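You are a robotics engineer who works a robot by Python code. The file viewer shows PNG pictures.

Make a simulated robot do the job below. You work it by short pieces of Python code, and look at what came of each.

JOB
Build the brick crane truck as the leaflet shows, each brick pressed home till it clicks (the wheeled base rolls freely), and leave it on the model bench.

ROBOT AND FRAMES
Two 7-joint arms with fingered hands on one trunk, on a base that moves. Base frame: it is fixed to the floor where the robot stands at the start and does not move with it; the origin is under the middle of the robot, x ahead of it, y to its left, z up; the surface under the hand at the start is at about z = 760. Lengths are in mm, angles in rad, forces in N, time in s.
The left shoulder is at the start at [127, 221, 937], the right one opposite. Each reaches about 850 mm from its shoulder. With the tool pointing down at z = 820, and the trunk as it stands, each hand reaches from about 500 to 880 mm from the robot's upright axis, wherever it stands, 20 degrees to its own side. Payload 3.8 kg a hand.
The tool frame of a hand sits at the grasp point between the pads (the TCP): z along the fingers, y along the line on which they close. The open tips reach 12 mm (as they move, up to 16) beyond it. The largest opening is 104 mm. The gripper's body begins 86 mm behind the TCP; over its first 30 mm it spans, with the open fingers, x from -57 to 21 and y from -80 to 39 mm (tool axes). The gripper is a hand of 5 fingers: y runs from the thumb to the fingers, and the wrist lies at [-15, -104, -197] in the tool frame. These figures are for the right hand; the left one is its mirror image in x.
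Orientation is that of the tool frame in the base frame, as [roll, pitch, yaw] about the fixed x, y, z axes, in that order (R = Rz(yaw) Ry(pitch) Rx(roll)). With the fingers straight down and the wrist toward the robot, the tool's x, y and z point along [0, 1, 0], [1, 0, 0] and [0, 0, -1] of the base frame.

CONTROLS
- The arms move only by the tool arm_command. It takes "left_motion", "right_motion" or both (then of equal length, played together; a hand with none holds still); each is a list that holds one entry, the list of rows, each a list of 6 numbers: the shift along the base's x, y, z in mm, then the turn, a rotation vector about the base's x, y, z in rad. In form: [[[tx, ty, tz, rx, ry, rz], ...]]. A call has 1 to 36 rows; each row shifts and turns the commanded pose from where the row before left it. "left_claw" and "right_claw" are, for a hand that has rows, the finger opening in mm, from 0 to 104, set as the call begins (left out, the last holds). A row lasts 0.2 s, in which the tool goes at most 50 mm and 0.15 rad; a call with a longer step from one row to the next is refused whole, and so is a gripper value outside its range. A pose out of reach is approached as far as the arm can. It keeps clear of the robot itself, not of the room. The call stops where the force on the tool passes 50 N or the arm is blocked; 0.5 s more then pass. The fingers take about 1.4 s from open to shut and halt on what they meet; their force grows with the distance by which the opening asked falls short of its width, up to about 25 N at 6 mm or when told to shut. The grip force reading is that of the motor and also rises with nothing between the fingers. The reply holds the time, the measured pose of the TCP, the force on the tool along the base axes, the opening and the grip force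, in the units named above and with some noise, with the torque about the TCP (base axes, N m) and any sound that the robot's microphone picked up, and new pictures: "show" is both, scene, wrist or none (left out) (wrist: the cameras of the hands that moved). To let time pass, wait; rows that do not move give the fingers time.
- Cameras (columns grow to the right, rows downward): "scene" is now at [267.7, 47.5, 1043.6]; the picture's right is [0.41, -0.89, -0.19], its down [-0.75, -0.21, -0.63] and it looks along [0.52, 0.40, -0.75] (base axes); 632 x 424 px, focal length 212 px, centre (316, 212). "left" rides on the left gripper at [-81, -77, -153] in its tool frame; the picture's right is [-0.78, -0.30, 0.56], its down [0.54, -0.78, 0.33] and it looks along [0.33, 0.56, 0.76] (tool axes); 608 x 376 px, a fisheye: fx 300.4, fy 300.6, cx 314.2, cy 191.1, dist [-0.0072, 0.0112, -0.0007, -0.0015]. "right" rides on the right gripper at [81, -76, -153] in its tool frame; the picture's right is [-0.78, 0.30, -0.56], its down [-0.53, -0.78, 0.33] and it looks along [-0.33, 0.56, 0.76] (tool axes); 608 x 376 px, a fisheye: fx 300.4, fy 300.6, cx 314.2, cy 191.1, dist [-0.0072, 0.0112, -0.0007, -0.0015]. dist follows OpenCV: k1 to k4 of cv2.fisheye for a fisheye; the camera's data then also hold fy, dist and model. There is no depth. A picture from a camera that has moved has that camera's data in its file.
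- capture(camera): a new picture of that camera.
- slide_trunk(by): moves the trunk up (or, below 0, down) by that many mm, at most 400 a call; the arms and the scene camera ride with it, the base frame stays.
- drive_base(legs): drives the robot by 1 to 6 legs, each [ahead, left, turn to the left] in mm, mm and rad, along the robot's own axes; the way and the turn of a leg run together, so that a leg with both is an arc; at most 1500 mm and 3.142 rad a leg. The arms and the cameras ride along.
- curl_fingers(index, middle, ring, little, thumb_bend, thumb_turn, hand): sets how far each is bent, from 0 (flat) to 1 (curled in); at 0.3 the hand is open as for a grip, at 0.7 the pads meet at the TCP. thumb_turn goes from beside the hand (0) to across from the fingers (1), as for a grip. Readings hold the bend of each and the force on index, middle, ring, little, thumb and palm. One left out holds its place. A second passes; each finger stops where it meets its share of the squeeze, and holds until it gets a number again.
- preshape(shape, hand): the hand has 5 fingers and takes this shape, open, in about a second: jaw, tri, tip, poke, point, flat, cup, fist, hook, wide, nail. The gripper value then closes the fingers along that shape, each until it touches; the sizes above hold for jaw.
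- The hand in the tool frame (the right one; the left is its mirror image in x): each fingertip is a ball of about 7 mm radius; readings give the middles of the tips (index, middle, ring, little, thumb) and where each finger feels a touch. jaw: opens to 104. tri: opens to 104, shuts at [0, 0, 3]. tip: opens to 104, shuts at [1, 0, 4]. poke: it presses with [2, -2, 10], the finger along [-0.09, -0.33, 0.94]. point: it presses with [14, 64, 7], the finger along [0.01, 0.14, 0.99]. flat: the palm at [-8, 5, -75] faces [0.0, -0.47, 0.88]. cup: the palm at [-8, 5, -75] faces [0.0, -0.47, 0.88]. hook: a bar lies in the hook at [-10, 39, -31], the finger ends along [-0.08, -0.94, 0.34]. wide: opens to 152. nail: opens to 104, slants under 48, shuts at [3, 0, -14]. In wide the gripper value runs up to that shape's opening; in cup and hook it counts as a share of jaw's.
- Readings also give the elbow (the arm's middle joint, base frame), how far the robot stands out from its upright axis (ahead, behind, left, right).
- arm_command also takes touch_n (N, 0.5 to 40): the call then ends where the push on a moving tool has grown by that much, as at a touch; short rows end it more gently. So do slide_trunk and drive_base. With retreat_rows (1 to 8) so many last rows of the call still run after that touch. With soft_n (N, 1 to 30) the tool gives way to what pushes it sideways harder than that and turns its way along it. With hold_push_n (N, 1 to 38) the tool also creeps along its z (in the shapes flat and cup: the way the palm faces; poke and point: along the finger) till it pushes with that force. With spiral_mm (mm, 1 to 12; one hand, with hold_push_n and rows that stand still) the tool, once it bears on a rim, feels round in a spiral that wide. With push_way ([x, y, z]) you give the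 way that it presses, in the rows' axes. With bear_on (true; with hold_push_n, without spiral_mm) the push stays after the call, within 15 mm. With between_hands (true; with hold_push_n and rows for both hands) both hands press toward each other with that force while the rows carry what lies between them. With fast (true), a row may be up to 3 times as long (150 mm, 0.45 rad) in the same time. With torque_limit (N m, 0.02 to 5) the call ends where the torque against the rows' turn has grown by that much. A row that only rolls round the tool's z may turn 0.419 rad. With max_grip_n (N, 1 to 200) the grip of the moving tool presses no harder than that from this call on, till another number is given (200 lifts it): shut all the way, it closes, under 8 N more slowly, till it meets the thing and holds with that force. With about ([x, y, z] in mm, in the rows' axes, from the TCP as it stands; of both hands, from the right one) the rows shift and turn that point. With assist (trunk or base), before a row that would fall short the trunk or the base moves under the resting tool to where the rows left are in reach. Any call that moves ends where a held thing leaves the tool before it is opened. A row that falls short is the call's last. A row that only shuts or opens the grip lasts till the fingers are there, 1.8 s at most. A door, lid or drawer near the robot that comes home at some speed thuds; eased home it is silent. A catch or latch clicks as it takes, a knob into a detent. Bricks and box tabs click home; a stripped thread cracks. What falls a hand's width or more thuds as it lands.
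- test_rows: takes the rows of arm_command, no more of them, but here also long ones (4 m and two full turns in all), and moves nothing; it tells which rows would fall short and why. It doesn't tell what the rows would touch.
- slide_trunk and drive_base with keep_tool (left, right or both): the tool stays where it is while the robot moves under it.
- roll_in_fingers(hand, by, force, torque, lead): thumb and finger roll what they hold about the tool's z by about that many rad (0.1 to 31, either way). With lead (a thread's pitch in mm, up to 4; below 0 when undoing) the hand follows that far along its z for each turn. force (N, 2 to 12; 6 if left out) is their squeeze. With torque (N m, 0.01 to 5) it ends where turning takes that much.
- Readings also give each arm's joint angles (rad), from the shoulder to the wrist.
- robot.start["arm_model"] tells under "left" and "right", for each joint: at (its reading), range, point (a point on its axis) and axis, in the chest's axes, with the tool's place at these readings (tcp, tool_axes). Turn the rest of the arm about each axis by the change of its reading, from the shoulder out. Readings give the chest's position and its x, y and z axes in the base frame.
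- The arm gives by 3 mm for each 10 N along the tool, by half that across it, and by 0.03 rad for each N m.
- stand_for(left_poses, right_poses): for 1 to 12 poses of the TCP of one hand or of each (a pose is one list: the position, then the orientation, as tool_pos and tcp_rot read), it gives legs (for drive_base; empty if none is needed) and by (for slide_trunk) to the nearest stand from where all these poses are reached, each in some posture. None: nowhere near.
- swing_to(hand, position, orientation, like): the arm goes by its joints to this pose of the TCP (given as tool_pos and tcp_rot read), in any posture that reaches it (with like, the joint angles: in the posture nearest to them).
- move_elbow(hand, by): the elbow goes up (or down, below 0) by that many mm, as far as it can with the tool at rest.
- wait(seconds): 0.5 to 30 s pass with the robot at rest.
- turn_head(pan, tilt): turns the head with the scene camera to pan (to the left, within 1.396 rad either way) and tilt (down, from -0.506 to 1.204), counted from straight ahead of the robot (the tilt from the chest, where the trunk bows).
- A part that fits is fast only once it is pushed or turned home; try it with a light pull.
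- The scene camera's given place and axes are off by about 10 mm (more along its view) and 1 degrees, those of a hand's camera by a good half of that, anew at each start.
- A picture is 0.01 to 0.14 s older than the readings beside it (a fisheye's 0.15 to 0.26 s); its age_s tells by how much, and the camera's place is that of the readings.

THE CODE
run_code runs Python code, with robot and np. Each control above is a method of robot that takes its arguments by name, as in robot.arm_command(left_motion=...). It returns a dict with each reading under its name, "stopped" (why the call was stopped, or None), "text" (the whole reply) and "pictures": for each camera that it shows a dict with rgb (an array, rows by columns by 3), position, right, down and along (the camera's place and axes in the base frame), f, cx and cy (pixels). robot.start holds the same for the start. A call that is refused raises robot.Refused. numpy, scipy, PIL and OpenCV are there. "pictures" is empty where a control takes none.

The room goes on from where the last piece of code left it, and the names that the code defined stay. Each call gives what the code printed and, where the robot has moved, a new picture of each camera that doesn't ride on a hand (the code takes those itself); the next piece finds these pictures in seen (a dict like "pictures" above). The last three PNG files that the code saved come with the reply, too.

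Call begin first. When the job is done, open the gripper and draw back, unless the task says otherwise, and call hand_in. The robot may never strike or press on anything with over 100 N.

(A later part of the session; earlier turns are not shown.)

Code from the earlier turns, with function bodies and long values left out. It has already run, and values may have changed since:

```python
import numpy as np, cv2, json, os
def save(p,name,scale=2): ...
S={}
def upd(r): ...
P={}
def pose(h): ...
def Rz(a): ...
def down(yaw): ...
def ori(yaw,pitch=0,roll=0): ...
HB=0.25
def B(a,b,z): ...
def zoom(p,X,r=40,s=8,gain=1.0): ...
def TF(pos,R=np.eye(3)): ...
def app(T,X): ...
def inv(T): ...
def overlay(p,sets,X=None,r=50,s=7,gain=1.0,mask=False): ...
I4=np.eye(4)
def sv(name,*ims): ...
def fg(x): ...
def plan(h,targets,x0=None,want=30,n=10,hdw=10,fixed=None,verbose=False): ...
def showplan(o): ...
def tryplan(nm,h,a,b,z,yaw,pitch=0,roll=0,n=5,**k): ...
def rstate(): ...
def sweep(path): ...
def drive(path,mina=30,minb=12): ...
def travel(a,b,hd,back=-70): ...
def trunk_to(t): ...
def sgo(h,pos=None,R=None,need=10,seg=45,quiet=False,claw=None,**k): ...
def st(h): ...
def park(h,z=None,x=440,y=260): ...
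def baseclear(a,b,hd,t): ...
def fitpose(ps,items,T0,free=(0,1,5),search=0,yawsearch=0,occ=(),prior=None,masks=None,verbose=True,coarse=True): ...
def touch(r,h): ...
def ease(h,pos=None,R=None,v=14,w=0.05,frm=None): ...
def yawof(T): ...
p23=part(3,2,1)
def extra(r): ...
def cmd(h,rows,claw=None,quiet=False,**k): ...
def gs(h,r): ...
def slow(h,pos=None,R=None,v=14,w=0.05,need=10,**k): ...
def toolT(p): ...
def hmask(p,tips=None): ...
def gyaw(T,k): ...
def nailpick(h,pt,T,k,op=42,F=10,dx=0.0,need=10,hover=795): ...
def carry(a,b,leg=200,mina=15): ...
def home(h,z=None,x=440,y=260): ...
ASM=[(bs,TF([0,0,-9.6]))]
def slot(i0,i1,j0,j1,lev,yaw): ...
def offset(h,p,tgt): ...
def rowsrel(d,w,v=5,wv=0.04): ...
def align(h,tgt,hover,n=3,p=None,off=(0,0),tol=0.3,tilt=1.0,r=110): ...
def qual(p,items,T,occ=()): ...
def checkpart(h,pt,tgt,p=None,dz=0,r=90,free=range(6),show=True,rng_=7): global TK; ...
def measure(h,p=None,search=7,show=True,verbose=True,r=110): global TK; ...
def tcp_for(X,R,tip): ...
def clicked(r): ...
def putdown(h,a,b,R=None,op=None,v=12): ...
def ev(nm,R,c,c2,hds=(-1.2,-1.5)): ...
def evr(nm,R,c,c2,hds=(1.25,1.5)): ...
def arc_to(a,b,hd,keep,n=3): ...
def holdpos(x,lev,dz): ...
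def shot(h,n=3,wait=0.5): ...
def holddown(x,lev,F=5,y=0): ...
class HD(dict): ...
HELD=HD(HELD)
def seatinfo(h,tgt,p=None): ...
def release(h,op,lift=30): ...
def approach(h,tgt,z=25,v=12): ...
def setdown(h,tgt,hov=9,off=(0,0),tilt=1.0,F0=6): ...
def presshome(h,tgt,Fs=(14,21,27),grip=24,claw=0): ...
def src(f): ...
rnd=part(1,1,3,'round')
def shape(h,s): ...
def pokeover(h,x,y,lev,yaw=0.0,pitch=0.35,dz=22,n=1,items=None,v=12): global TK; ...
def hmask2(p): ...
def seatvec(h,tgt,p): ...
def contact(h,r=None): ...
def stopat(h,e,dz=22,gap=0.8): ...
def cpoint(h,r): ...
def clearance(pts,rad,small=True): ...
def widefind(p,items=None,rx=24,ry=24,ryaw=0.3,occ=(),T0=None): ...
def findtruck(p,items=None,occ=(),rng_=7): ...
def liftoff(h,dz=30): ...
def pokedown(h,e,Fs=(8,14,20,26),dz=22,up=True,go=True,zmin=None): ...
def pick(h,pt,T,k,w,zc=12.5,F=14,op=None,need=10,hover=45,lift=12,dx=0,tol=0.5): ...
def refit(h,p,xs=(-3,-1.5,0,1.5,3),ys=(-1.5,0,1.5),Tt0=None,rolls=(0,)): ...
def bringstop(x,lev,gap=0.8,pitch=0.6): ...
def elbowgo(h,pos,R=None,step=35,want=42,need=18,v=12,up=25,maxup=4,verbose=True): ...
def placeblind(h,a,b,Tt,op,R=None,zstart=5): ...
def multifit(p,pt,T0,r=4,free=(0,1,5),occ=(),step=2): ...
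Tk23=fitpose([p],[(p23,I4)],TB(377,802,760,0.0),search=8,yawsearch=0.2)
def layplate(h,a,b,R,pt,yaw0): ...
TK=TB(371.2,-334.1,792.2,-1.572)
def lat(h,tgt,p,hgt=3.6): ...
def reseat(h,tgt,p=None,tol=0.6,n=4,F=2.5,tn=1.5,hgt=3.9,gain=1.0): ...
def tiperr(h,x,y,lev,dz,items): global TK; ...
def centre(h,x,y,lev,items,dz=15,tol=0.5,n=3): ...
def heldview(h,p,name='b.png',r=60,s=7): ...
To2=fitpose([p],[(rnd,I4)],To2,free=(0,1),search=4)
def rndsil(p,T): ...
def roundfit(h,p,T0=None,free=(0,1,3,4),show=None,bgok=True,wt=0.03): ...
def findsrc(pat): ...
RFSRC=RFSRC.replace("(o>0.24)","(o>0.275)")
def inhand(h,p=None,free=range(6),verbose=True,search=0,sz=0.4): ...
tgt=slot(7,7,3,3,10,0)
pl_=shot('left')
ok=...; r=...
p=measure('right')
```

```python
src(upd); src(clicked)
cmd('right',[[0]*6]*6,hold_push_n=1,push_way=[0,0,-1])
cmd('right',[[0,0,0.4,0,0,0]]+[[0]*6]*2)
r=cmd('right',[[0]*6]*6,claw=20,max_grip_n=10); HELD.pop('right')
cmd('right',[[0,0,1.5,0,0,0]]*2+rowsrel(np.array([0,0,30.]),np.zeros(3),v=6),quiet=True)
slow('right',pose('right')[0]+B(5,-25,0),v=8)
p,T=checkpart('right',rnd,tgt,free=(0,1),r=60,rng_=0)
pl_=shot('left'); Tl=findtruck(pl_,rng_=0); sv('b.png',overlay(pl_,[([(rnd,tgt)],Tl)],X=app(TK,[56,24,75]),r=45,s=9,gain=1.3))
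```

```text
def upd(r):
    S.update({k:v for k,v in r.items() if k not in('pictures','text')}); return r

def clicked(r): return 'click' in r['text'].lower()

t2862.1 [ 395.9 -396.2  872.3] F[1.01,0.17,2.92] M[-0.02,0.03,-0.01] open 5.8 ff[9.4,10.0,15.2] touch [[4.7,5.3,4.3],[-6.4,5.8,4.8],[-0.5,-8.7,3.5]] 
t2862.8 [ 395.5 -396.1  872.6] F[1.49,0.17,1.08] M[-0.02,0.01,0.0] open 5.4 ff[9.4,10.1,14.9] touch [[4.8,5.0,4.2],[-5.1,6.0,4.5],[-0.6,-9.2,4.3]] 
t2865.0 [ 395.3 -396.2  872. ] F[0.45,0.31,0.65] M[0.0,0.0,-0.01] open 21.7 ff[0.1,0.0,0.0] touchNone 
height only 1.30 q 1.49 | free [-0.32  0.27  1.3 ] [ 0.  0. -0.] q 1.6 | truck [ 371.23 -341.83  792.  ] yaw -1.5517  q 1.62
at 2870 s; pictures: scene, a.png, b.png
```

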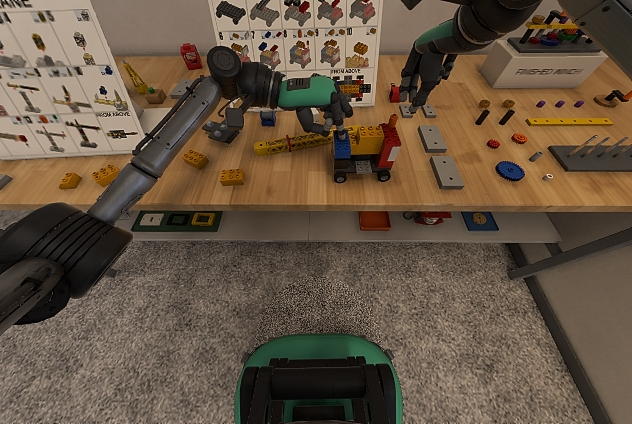

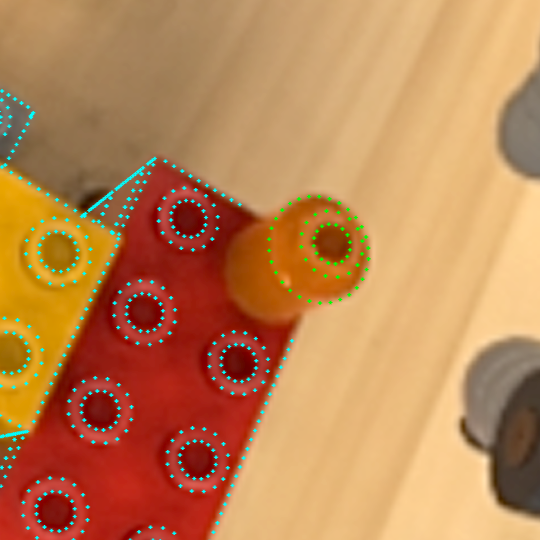

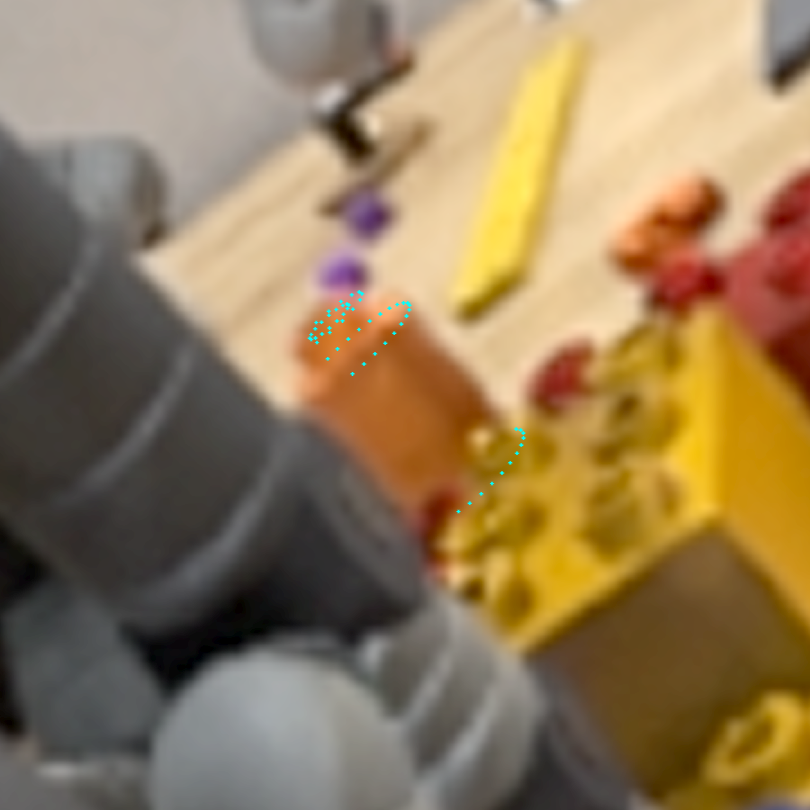

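```python
HEARD=[]
def upd(r):
    S.update({k:v for k,v in r.items() if k not in('pictures','text')})
    for l in r['text'].split('\n'):
        if 'heard' in l.lower(): HEARD.append((r.get('clock'),l)); print('  >>>',l,r.get('clock'))
    return r
slow('right',pose('right')[0]+[0,0,22],v=8); shape('right','poke')
IT=ASM+[(rnd,tgt)]
e=pokeover('right',56,24,13,yaw=0.0,pitch=0.15,dz=26,items=IT)
e=centre('right',56,24,13,IT,dz=16)
print(S['right_fingertips'][0]); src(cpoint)
```

```text
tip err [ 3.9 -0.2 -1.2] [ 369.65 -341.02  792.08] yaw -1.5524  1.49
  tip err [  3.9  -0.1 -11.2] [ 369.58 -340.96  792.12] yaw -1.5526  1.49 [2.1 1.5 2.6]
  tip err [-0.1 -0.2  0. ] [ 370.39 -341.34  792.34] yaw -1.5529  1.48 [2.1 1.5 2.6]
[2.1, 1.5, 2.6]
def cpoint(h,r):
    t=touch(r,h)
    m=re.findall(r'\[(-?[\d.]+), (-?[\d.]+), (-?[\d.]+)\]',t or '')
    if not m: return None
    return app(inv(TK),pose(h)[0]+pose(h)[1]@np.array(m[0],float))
at 2878 s; pictures: scene
```

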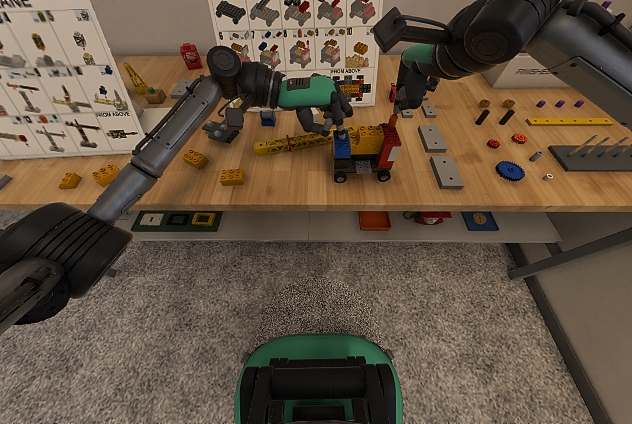

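```python
h='right'
cmd(h,rowsrel(B(-2.0,0,0),np.zeros(3)),quiet=True)
r=cmd(h,[[0,0,-0.7,0,0,0]]*10,touch_n=1.2)
r=cmd(h,[[0]*6]*5,hold_push_n=2.5,push_way=[0,0,-1]); print(cpoint(h,r))
p=shot(h); TK=findtruck(p,IT,rng_=0); print(cpoint(h,r),app(inv(TK),p['tool'][0]+p['tool'][1]@np.array(S[h+'_fingertips'][0])))
sv('a.png',overlay(p,[(IT,TK)],X=app(TK,[56,24,80]),r=60,s=7,gain=1.3))
pl_=shot('left'); sv('b.png',zoom(pl_,app(TK,[56,24,80]),45,9,1.3))
```

```text
t2880.6 [ 391.5 -398.4  890.9] F[-0.3,0.2,-0.6] M[0.01,0.0,0.0] open 0.0 ff[0.1,0.1,0.0] touchNone TOUCHSTOP
t2881.7 [ 392.4 -399.5  889.9] F[0.02,-0.06,2.08] M[0.03,-0.02,0.01] open 0.0 ff[2.8,0.0,0.0] touch [[5.0,2.8,11.0],-,-] 
[53.596 25.466 87.133]
[51.639 24.77  87.407] [54.464 20.869 94.681]
at 2883 s; pictures: scene, a.png, b.png
```

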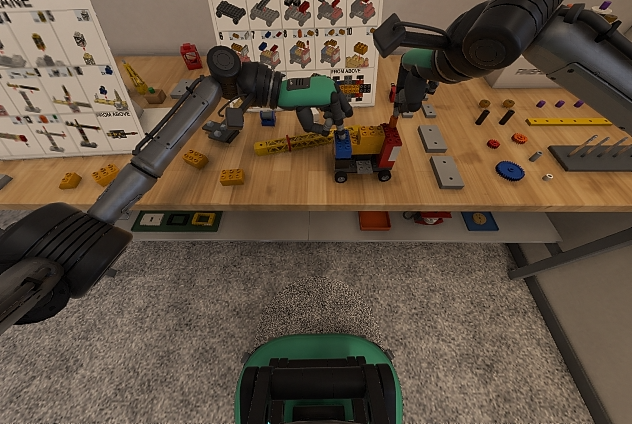

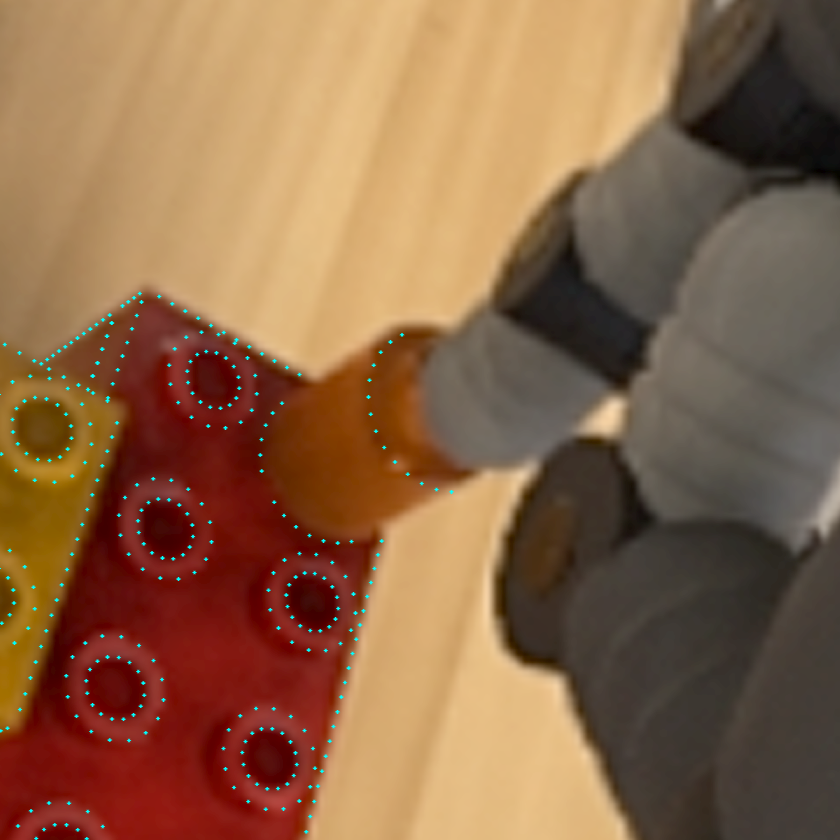

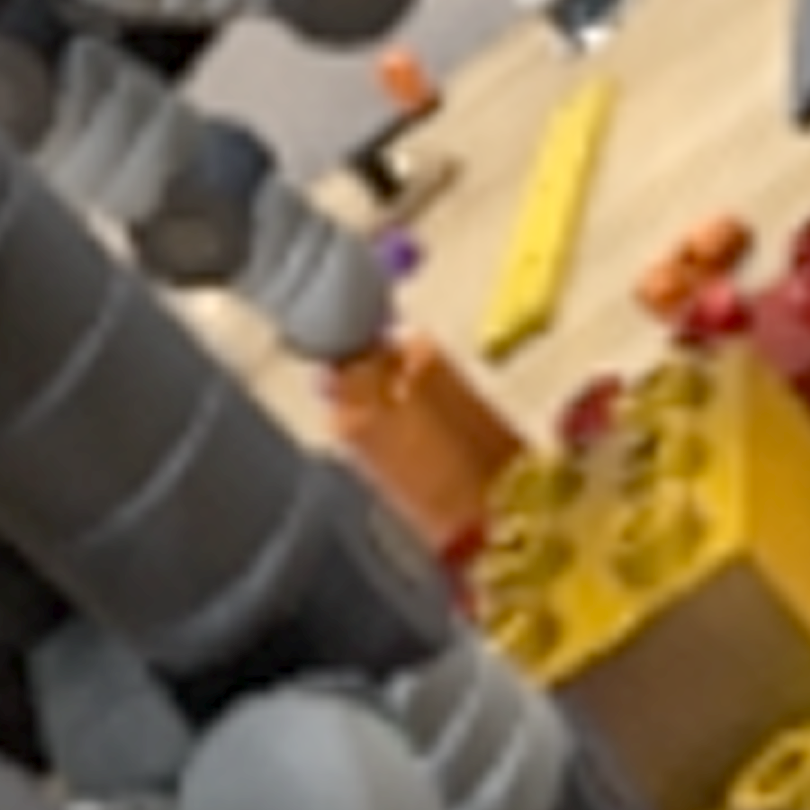

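```python
dv=TK[:3,:3]@np.array([2.2,0.6,0])
cmd(h,[[0,0,1.2,0,0,0]]*2+[[dv[0],dv[1],0,0,0,0]]+[[0]*6]*2,quiet=True)
cmd(h,[[0,0,-0.6,0,0,0]]*8,touch_n=1.5,quiet=True)
ok=pokedown(h,None,Fs=(3,6,9,13),go=False,up=False); print(ok,S['left_wrist_force'])
liftoff(h); slow('right',pose('right')[0]+B(5,-25,0),v=8)
p,T=checkpart('right',rnd,tgt,free=(0,1),r=60,rng_=0)
```

```text
F [1.98, 0.32, 2.56] tip [57.1 21.3 94.1] contact [54.9 24.3 88.4] other F [-0.23, -0.15, -0.15] tip in tool [1.8, -0.2, 3.3]
    F [2.06, 0.41, 4.73] tip [57.1 22.  92.4] contact [56.5 24.  87.9] other F [-0.07, -0.26, 0.15] tip in tool [2.0, 0.8, 4.0]
    F [2.79, 0.47, 7.98] tip [56.9 21.8 91.3] contact [57.1 22.7 85.9] other F [-0.07, -0.23, 0.2] tip in tool [2.0, 0.8, 4.0]
    F [3.18, 0.71, 11.62] tip [55.7 22.7 91.1] contact [55.5 23.4 86.9] other F [0.11, 0.04, 0.36] tip in tool [2.0, 0.8, 4.0]
False [0.2, 1.1, -0.2]
height only -2.50 q 1.07 | free [ 0.97 -0.19 -2.5 ] [ 0.  0. -0.] q 1.61 | truck [ 370.96 -340.42  792.26] yaw -1.5704  q 1.54
at 2896 s; pictures: scene, a.png
```

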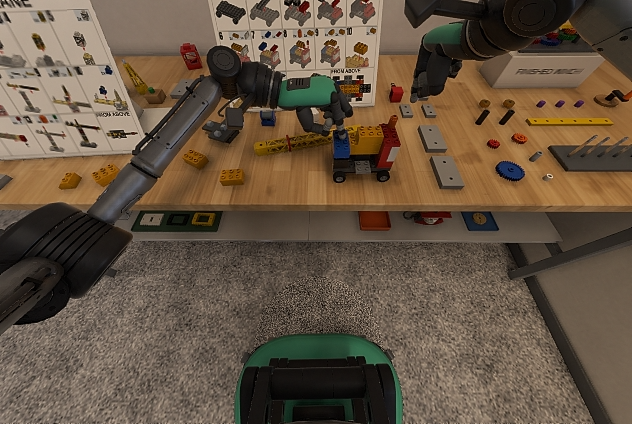

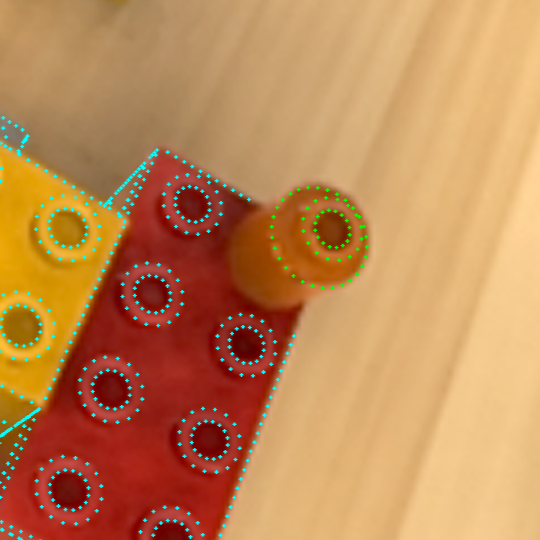

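```python
ASM.append((rnd,tgt))
def stopoff():
    liftoff('left',40); slow('left',B(350,-180,950),ori(HB-1.5,0.3),v=16)
stopoff()
slow('right',B(340,-380,950),down(HB+0.2),v=14); shape('right','tri'); cmd('right',[[0]*6]*3,claw=32,quiet=True)
slow('left',B(340,-60,950),down(HB-1.2),v=16); slow('right',B(340,-300,930),down(HB+0.3),v=14)
print(sweep([(-190,790,0)])); carry(-190,790,leg=1100); st('left'); st('right')
slow('right',B(360,720,850),down(HB+0.3),v=14)
p=shot('right'); To2=fitpose([p],[(rnd,I4)],To2,free=(0,1),search=4); To2=TF(To2[:3,3],Rz(HB+0.3))
Tk23=multifit(p,p23,Tk23,r=2); save(p,'a.png')
```

```text
(250, 121)
stand [-193.12  790.97    0.    140.  ]
left [338.31 969.23 947.7 ] yaw -1.1928 tilt 0.003,-0.005 clear (359, 32) F [0.0, 0.4, -0.1] open 0.0 grip 0.0 q [ 1.4   0.93 -0.74  1.79  1.69 -1.49 -0.43]
right [339.52 727.41 929.4 ] yaw 0.3002 tilt -0.001,0.006 clear (158, 33) F [0.1, 0.1, -0.2] open 33.7 grip 0.1 q [ 1.48  0.66 -0.95  2.04  0.97 -1.64  0.83]
fit [364.9 724.2 760. ] yaw -0.2474 tilt 0.000,0.000 q [1.68] n [77]
multifit [374.38 801.72 760.  ] yaw -0.0510 tilt 0.000,0.000 [1.66, 1.66, 1.66, 1.66, 1.66, 1.66]
at 2921 s; pictures: scene, a.png
```

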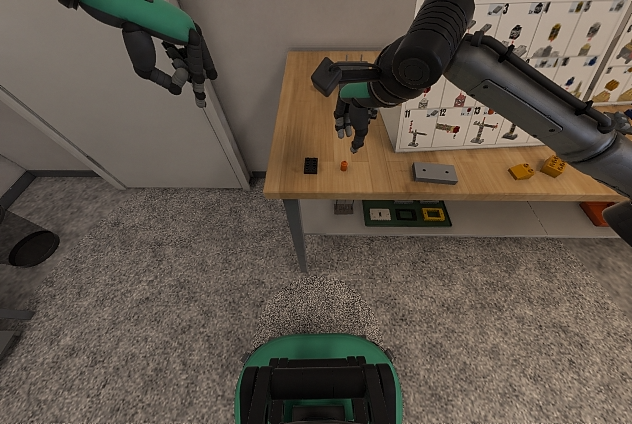

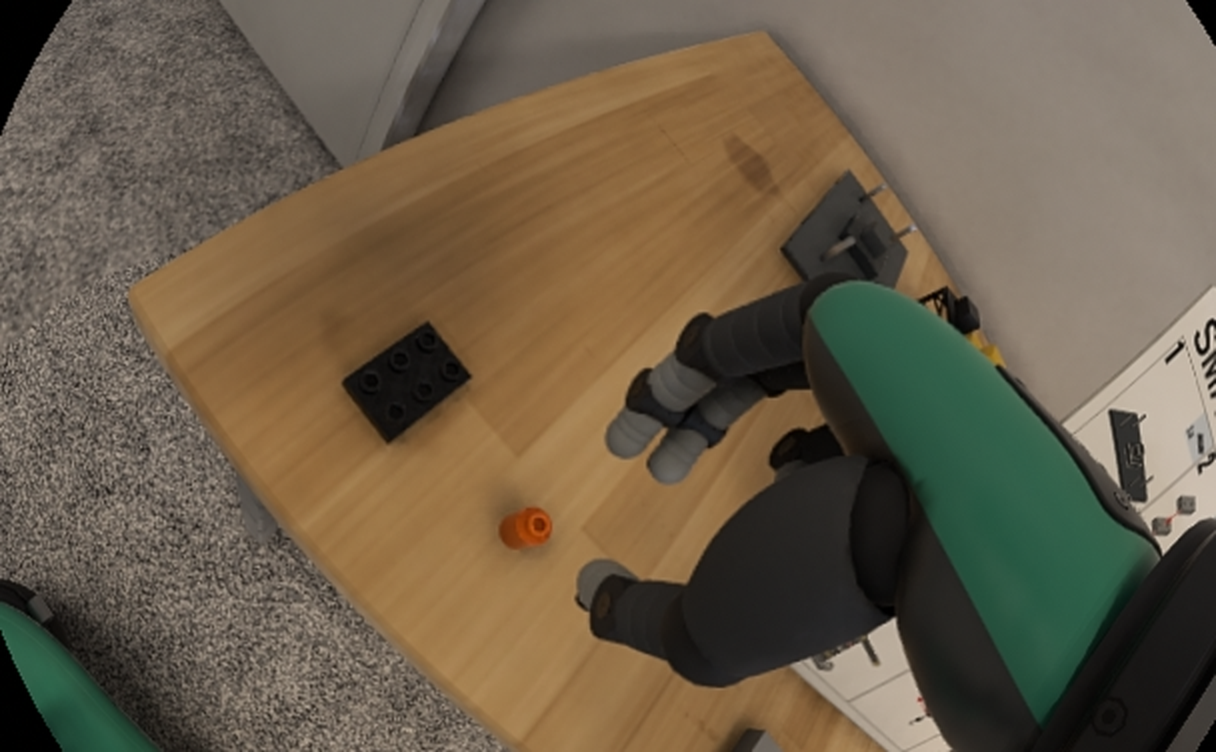

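```python
def pickround(h,T,zc=15.0,F=8,op=32):
    R=down(yawof(T)); slow(h,np.r_[T[:2,3],805],R,v=14,claw=op)
    p=shot(h); T=fitpose([p],[(rnd,I4)],T,free=(0,1),search=3)
    d=T[:3,3]+[0,0,zc]-R@[0,-1,3.8]-p['tool'][0]
    cmd(h,rowsrel(d*[1,1,0]+[0,0,-5],np.zeros(3),v=6),quiet=True)
    r=cmd(h,rowsrel(np.array([0,0,d[2]+5]),np.zeros(3),v=5),touch_n=3,quiet=True); assert not r['stopped']
    for it in range(3):
        p=shot(h); q=dict(p); q['_m']=hmask2(p); T=fitpose([q],[(rnd,I4)],T,free=(0,1),search=1.5,verbose=False)
        zz=np.mean([upd(robot.wait(seconds=0.5))[h+'_tool_pos'][2] for _ in range(3)]+[p['tool'][0][2]])
        d=T[:3,3]+[0,0,zc]-R@[0,-1,3.8]-p['tool'][0]; d[2]=760+zc+3.8-zz; dt=R.T@d; print('  grip err',dt.round(2))
        if it==2 or (abs(dt[0])<0.6 and abs(dt[1])<1.2 and abs(dt[2])<0.6): break
        cmd(h,rowsrel(d,np.zeros(3)),quiet=True)
    cmd(h,[[0]*6]*7,claw=0,max_grip_n=F)
    cmd(h,rowsrel(np.array([0,0,12.]),np.zeros(3),v=3),quiet=True)
    HELD[h]=(rnd,TF([0,-0.5,zz-760-1.0],np.diag([1.,-1,-1]))); p=shot(h)
    T=roundfit(h,p,free=(0,1)); T=roundfit(h,p,T,show='a.png'); HELD[h]=(rnd,T); print(S[h+'_fingertips'])
pickround('right',To2); st('right')
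```

```text
fit [365.74 723.7  760.  ] yaw 0.3000 tilt 0.000,0.000 q [1.52] n [75]
  grip err [ 0.47 -0.84  0.32]
t2930.4 [367.8 723.5 779.2] F[0.25,0.05,0.19] M[-0.01,0.04,-0.02] open 6.3 ff[3.8,3.4,6.9] touch [[6.5,5.2,4.8],[-5.1,4.8,3.5],[-0.7,-8.9,3.3]] 
round in hand: foot [ 0.57 -1.38 18.12] axis [ 0.  0. -1.] rms px 0.63 n 143 hole res [0.97 1.71]
round in hand: foot [ 0.22 -1.3  18.08] axis [ 0.079 -0.022 -0.997] rms px 0.53 n 143 hole res [-1.28  1.16]
[[9.2, 9.0, 5.6], [-8.6, 6.9, 4.0], [-24.3, -3.9, -66.7], [-37.1, -5.6, -69.8], [-0.1, -13.8, 3.5]]
right [365.82 724.11 792.1 ] yaw 0.3002 tilt 0.005,-0.002 clear (91, 33) F [0.1, 0.3, -0.7] open 5.4 grip 7.7 q [ 1.24  0.71 -1.09  1.96  0.73 -1.33  0.8 ]
at 2933 s; pictures: scene, a.png
```

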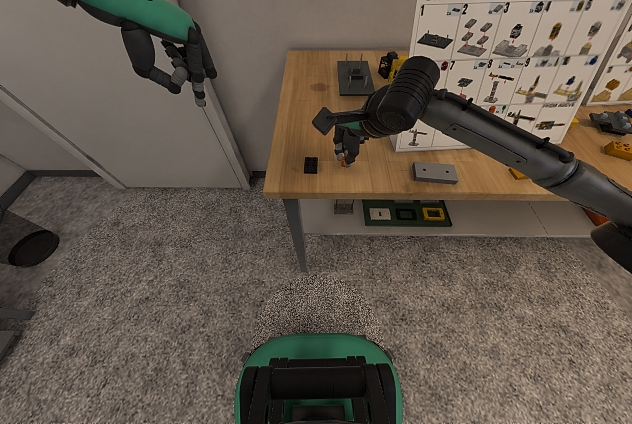

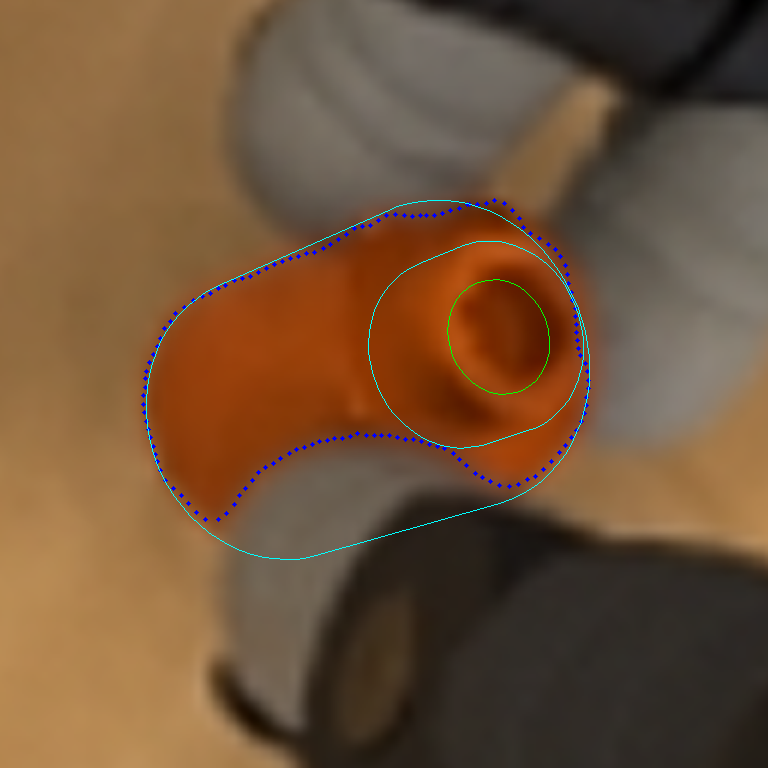

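```python
RFSRC=RFSRC.replace("3*(proj(p,app(tT@T,[0,0,pdim(rnd)[2]+G['SH']]))-hc)","np.tile(0.4*(proj(p,app(tT@T,[0,0,pdim(rnd)[2]+G['SH']]))-hc),120)").replace("len(pts)+2]/3","len(pts)+2]/0.4"); exec(RFSRC)
p=shot('right',n=4)
T=roundfit('right',p); T=roundfit('right',p,T,show='a.png')
T2=roundfit('right',P['rnd1'],TF([0,0,15.5],np.diag([1.,-1,-1]))); T2=roundfit('right',P['rnd1'],T2,show='b.png')
```

```text
round in hand: foot [ 0.35 -1.62 18.08] axis [ 0.052  0.034 -0.998] rms px 0.67 n 143 hole res [-0.1   0.04]
round in hand: foot [ 0.36 -1.62 18.08] axis [ 0.049  0.034 -0.998] rms px 0.69 n 143 hole res [-0.09  0.04]
round in hand: foot [-0.84 -0.39 15.5 ] axis [ 0.026 -0.004 -1.   ] rms px 0.54 n 145 hole res [-0.1  -0.07]
round in hand: foot [-0.82 -0.37 15.5 ] axis [ 0.023 -0.006 -1.   ] rms px 0.52 n 146 hole res [-0.11 -0.1 ]
at 2933 s; pictures: scene, a.png, b.png
```

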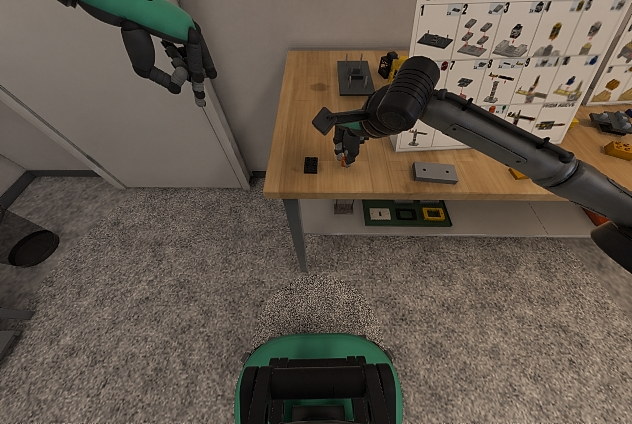

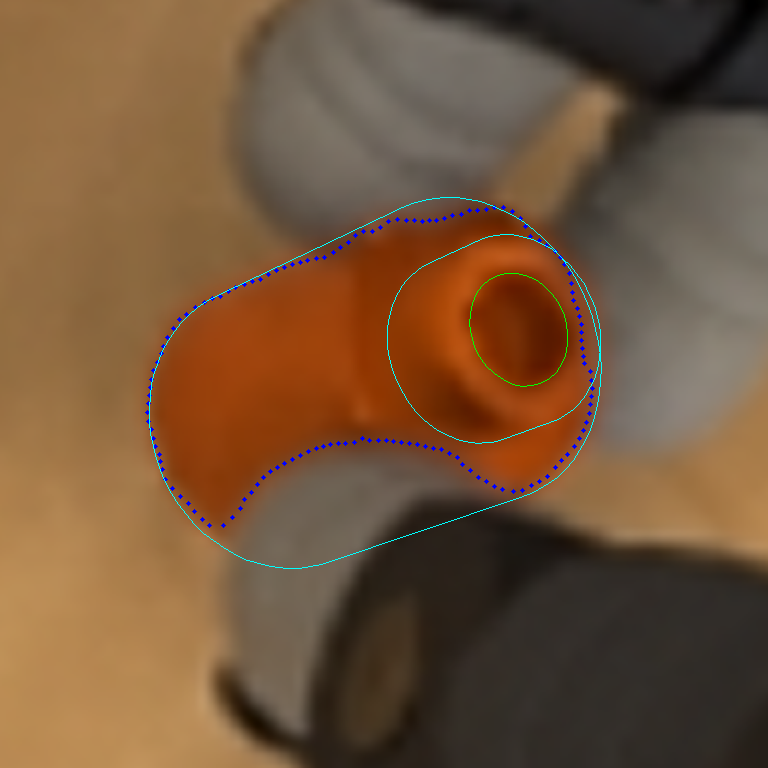

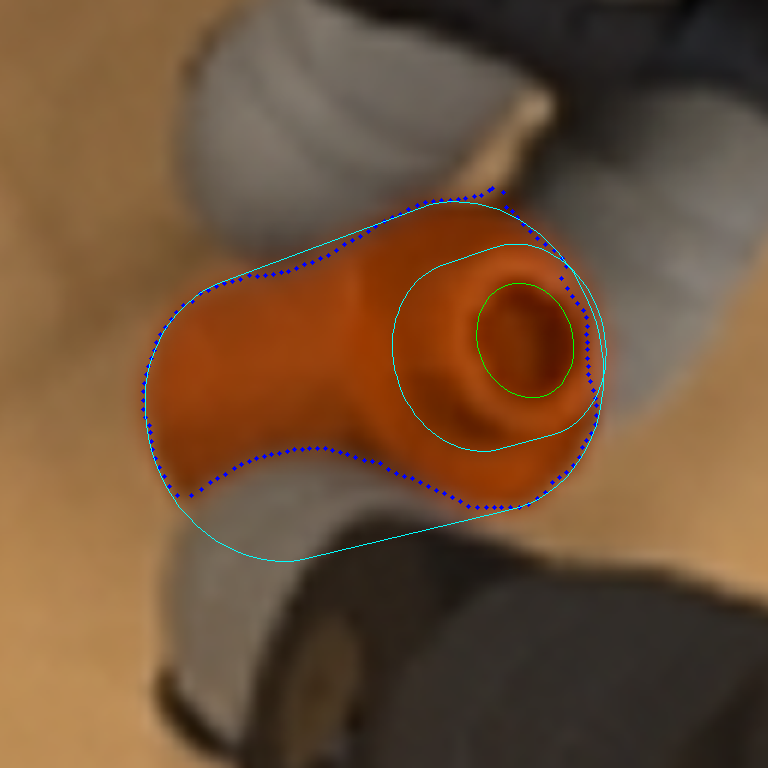

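```python
h='right'
cmd(h,[[0,0,-2,0,0,0]]*4,quiet=True); cmd(h,[[0,0,-0.6,0,0,0]]*14,touch_n=1.2)
cmd(h,[[0]*6]*6,hold_push_n=3,push_way=[0,0,-1],claw=0,max_grip_n=4)
cmd(h,[[0]*6]*6,hold_push_n=3,push_way=[0,0,-1],claw=0,max_grip_n=9)
zz=np.mean([upd(robot.wait(seconds=0.5))[h+'_tool_pos'][2] for _ in range(5)]); print(zz,S['right_mean force'] if 'right_mean force' in S else '')
cmd(h,rowsrel(np.array([0,0,12.]),np.zeros(3),v=3),quiet=True)
p=shot(h,n=4); T=roundfit(h,p,TF([0,-1,zz-760],np.diag([1.,-1,-1]))); T=roundfit(h,p,T,show='a.png'); HELD[h]=(rnd,T); print(S[h+'_fingertips'])
```

```text
t2936.0 [366.7 724.1 779.9] F[-0.5,-0.4,1.6] M[0.02,0.03,-0.01] open 4.1 ff[6.1,3.8,7.9] touch [[5.3,4.9,4.8],[-5.2,3.6,4.1],[0.5,-7.5,2.2]] TOUCHSTOP
t2937.5 [366.4 724.  778.2] F[-0.45,0.54,2.01] M[0.03,-0.02,0.04] open 6.5 ff[5.1,1.8,4.8] touch [[5.6,5.3,3.9],[-4.6,3.5,3.9],[1.0,-9.1,3.3]] 
t2938.9 [366.5 723.9 777.8] F[-0.3,-0.03,2.92] M[0.03,0.01,0.01] open 7.1 ff[6.7,3.9,8.8] touch [[5.4,5.2,4.5],[-5.0,4.2,3.4],[1.0,-9.5,3.7]] 
777.8 [-0.46, -0.17, 3.5]
round in hand: foot [ 1.03 -1.41 17.8 ] axis [ 0.017  0.018 -1.   ] rms px 0.86 n 145 hole res [-0.08  0.02]
round in hand: foot [ 1.04 -1.44 17.8 ] axis [ 0.014  0.02  -1.   ] rms px 0.84 n 144 hole res [-0.08  0.03]
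[[10.1, 7.8, 4.2], [-8.6, 6.9, 4.0], [-25.1, -3.7, -65.6], [-36.7, -5.1, -71.4], [-0.1, -13.8, 3.5]]
at 2944 s; pictures: scene, a.png
```

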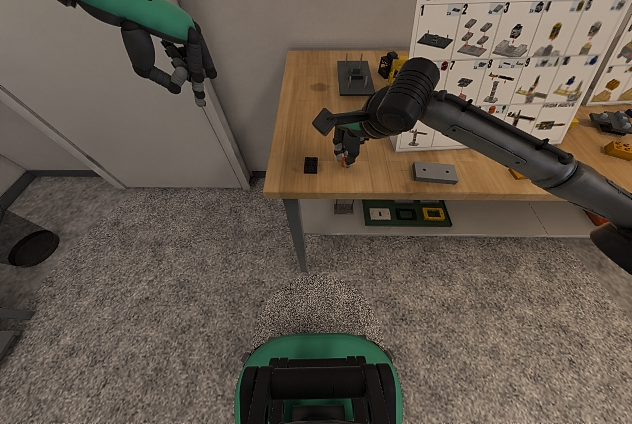

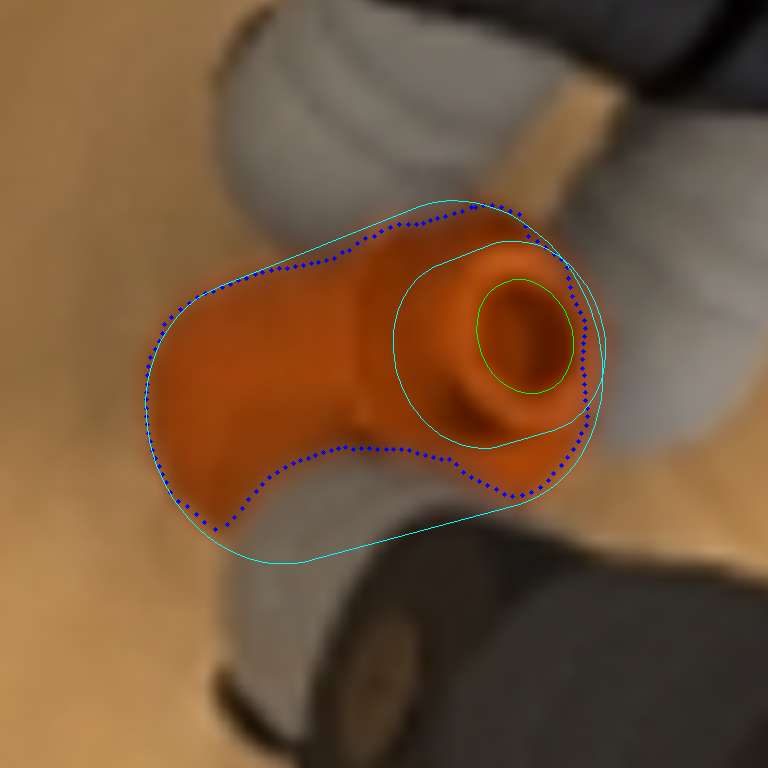

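```python
HELD[h]=(rnd,TF([0.7,-1.1,18.5],T[:3,:3]))
slow('right',B(350,690,925),down(HB+0.15),v=10)
carry(-190,-230,leg=520); st('left'); st('right')
tgt=slot(7,7,0,0,10,0)
p=measure('right',search=7)
slow('right',app(TK,[56,-24,64+18.5+32]),down(HB+0.0),v=8)
bringstop(-48,8)
p=measure('right')
p,d,w=align('right',tgt,10,n=2,p=p,tol=0.4)
```

```text
stand [-191.58 -230.88    0.    139.  ]
left [336.81 -53.59 948.8 ] yaw -1.1948 tilt 0.003,-0.006 clear (255, 24) F [-0.2, 0.2, -0.3] open 0.0 grip 0.2 q [ 1.4   0.93 -0.74  1.79  1.69 -1.5  -0.43]
right [ 348.12 -332.67  925.  ] yaw 0.1462 tilt -0.001,0.002 clear (244, 5) F [1.3, -0.3, 0.1] open 5.7 grip 8.4 q [ 1.44  0.73 -0.91  2.05  0.92 -1.67  0.9 ]
round in hand: foot [ 0.98 -1.21 18.5 ] axis [ 0.014  0.02  -1.   ] rms px 0.97 n 191 hole res [-0.1   0.11]
truck [ 370.52 -340.41  792.11] yaw -1.5722 tilt 0.000,0.000 q 1.4
  stop err [0.6 1.4 0.2]
t2968.2 [ 372.4 -290.   854.6] F[0.1,0.5,1.2] M[-0.01,-0.02,-0.02] open 0.0 ff[1.6,0.0,0.0] touch [[2.1,2.9,9.7],-,-] TOUCHSTOP
t2969.0 [ 372.8 -289.9  855.1] F[-0.26,-0.17,0.02] M[0.02,0.01,-0.02] open 0.0 ff[0.0,0.0,0.0] touchNone 
  stop tip [-48.7   0.3  60.5]
round in hand: foot [ 1.34 -0.98 18.51] axis [ 0.014  0.02  -1.   ] rms px 0.84 n 173 hole res [0.13 0.05]
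truck [ 370.65 -339.58  791.99] yaw -1.5699 tilt 0.000,0.000 q 1.4
  err [  0.99  -1.04 -21.83] [ 0.01  -0.019  0.003] truck [ 370.65 -339.58  791.99] yaw -1.5699 ti inhand [ 1.34 -0.98 18.51]
round in hand: foot [ 1.06 -0.95 18.51] axis [ 0.014  0.02  -1.   ] rms px 0.46 n 157 hole res [-0.11 -0.01]
  err [ 0.37  0.03 -0.88] [ 0.003 -0.004  0.004] truck [ 369.83 -339.13  792.94] yaw -1.5709 ti inhand [ 1.06 -0.95 18.51]
round in hand: foot [ 1.01 -0.9  18.51] axis [ 0.014  0.02  -1.   ] rms px 0.53 n 158 hole res [-0.08 -0.03]
  err [0.12 0.7  0.1 ] [-0.005  0.    -0.002] truck [ 370.26 -339.52  792.27] yaw -1.5706 ti inhand [ 1.01 -0.9  18.51]
at 2973 s; pictures: scene, c.png, a.png
```

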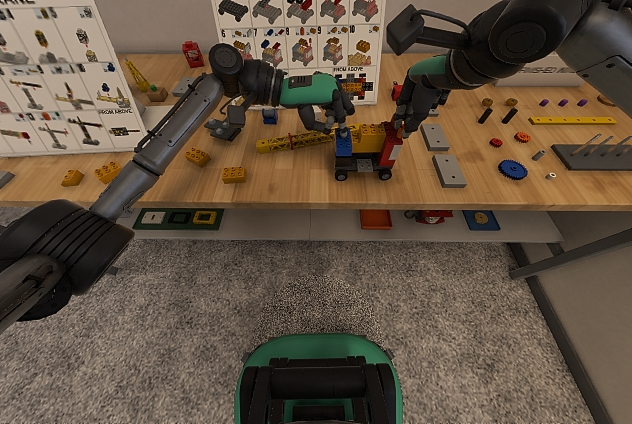

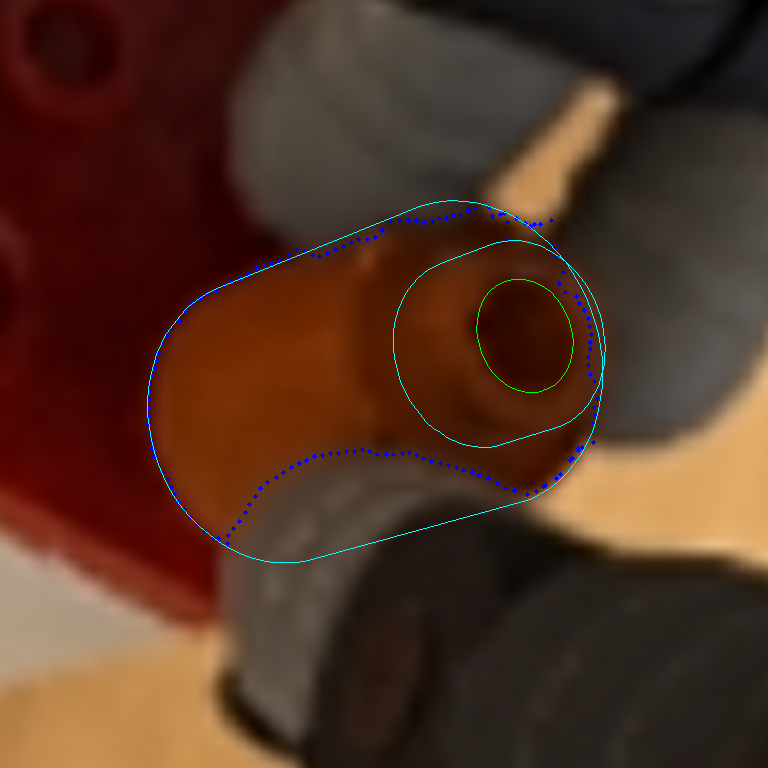

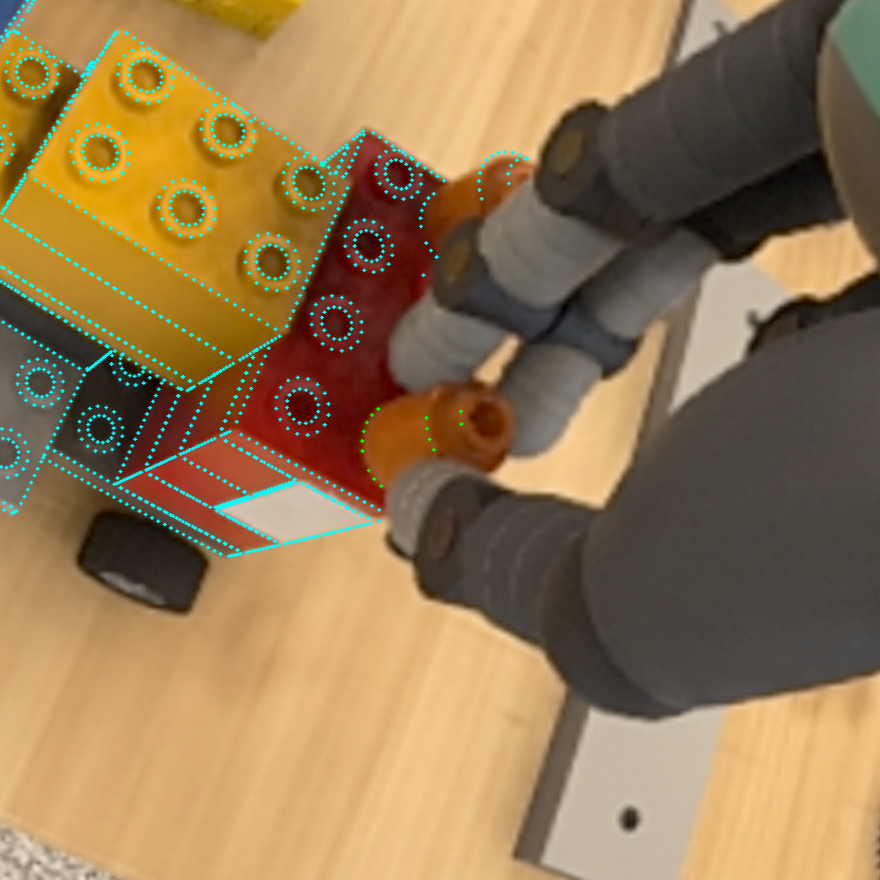

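```python
p,d,w=align('right',tgt,6.5,n=2,p=p,tol=0.4)
r=cmd('right',[[d[0]*0.6,d[1]*0.6,-0.4,0,0,0]]+[[0,0,-0.5,0,0,0]]*14,touch_n=1.5)
r=cmd('right',[[0]*6]*4,hold_push_n=2.0,push_way=[0,0,-1])
p=measure('right'); seatvec('right',tgt,p)
```

```text
err [ 0.12  0.7  -3.4 ] [-0.005  0.    -0.002] truck [ 370.26 -339.52  792.27] yaw -1.5706 ti inhand [ 1.01 -0.9  18.51]
round in hand: foot [ 1.12 -0.92 18.51] axis [ 0.014  0.02  -1.   ] rms px 1.0 n 212 hole res [0.01 0.11]
  err [-0.49 -0.34  0.6 ] [ 0.003  0.001 -0.003] truck [ 369.94 -340.02  791.71] yaw -1.5699 ti inhand [ 1.12 -0.92 18.51]
round in hand: foot [ 1.17 -0.99 18.51] axis [ 0.014  0.02  -1.   ] rms px 0.89 n 208 hole res [0.07 0.07]
  err [ 0.59 -0.35 -0.38] [ 0.004  0.002 -0.001] truck [ 369.95 -340.05  792.84] yaw -1.5683 ti inhand [ 1.17 -0.99 18.51]
t2977.7 [ 347.6 -397.8  878.7] F[0.3,0.5,0.0] M[0.0,-0.03,-0.04] open 5.5 ff[6.8,5.2,8.7] touch [[5.7,5.9,3.7],[-5.3,3.9,5.1],[1.1,-8.2,2.9]] TOUCHSTOP
t2978.9 [ 348.  -398.3  878.6] F[-0.24,0.06,1.38] M[-0.04,0.04,-0.01] open 5.5 ff[6.7,5.1,8.8] touch [[6.4,4.4,4.1],[-5.1,3.3,4.7],[1.1,-8.0,3.2]] 
round in hand: foot [ 0.68 -0.94 18.5 ] axis [ 0.014  0.02  -1.   ] rms px 1.34 n 222 hole res [-0.33 -0.03]
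truck [ 370.83 -336.47  792.01] yaw -1.5694 tilt 0.000,0.000 q 1.38
  d (to target) bench [-0.36  4.49 -4.34] sight [ 0.4  -0.42 -0.82] rot [ 0.003  0.001 -0.002]
   if proud 0: lateral needed [-2.46  6.74] depth err 5.32
   if proud 3.6: lateral needed [-0.72  4.87] depth err 0.9
   if proud 4.4: lateral needed [-0.33  4.46] depth err -0.08
at 2979 s; pictures: scene, c.png, a.png
```

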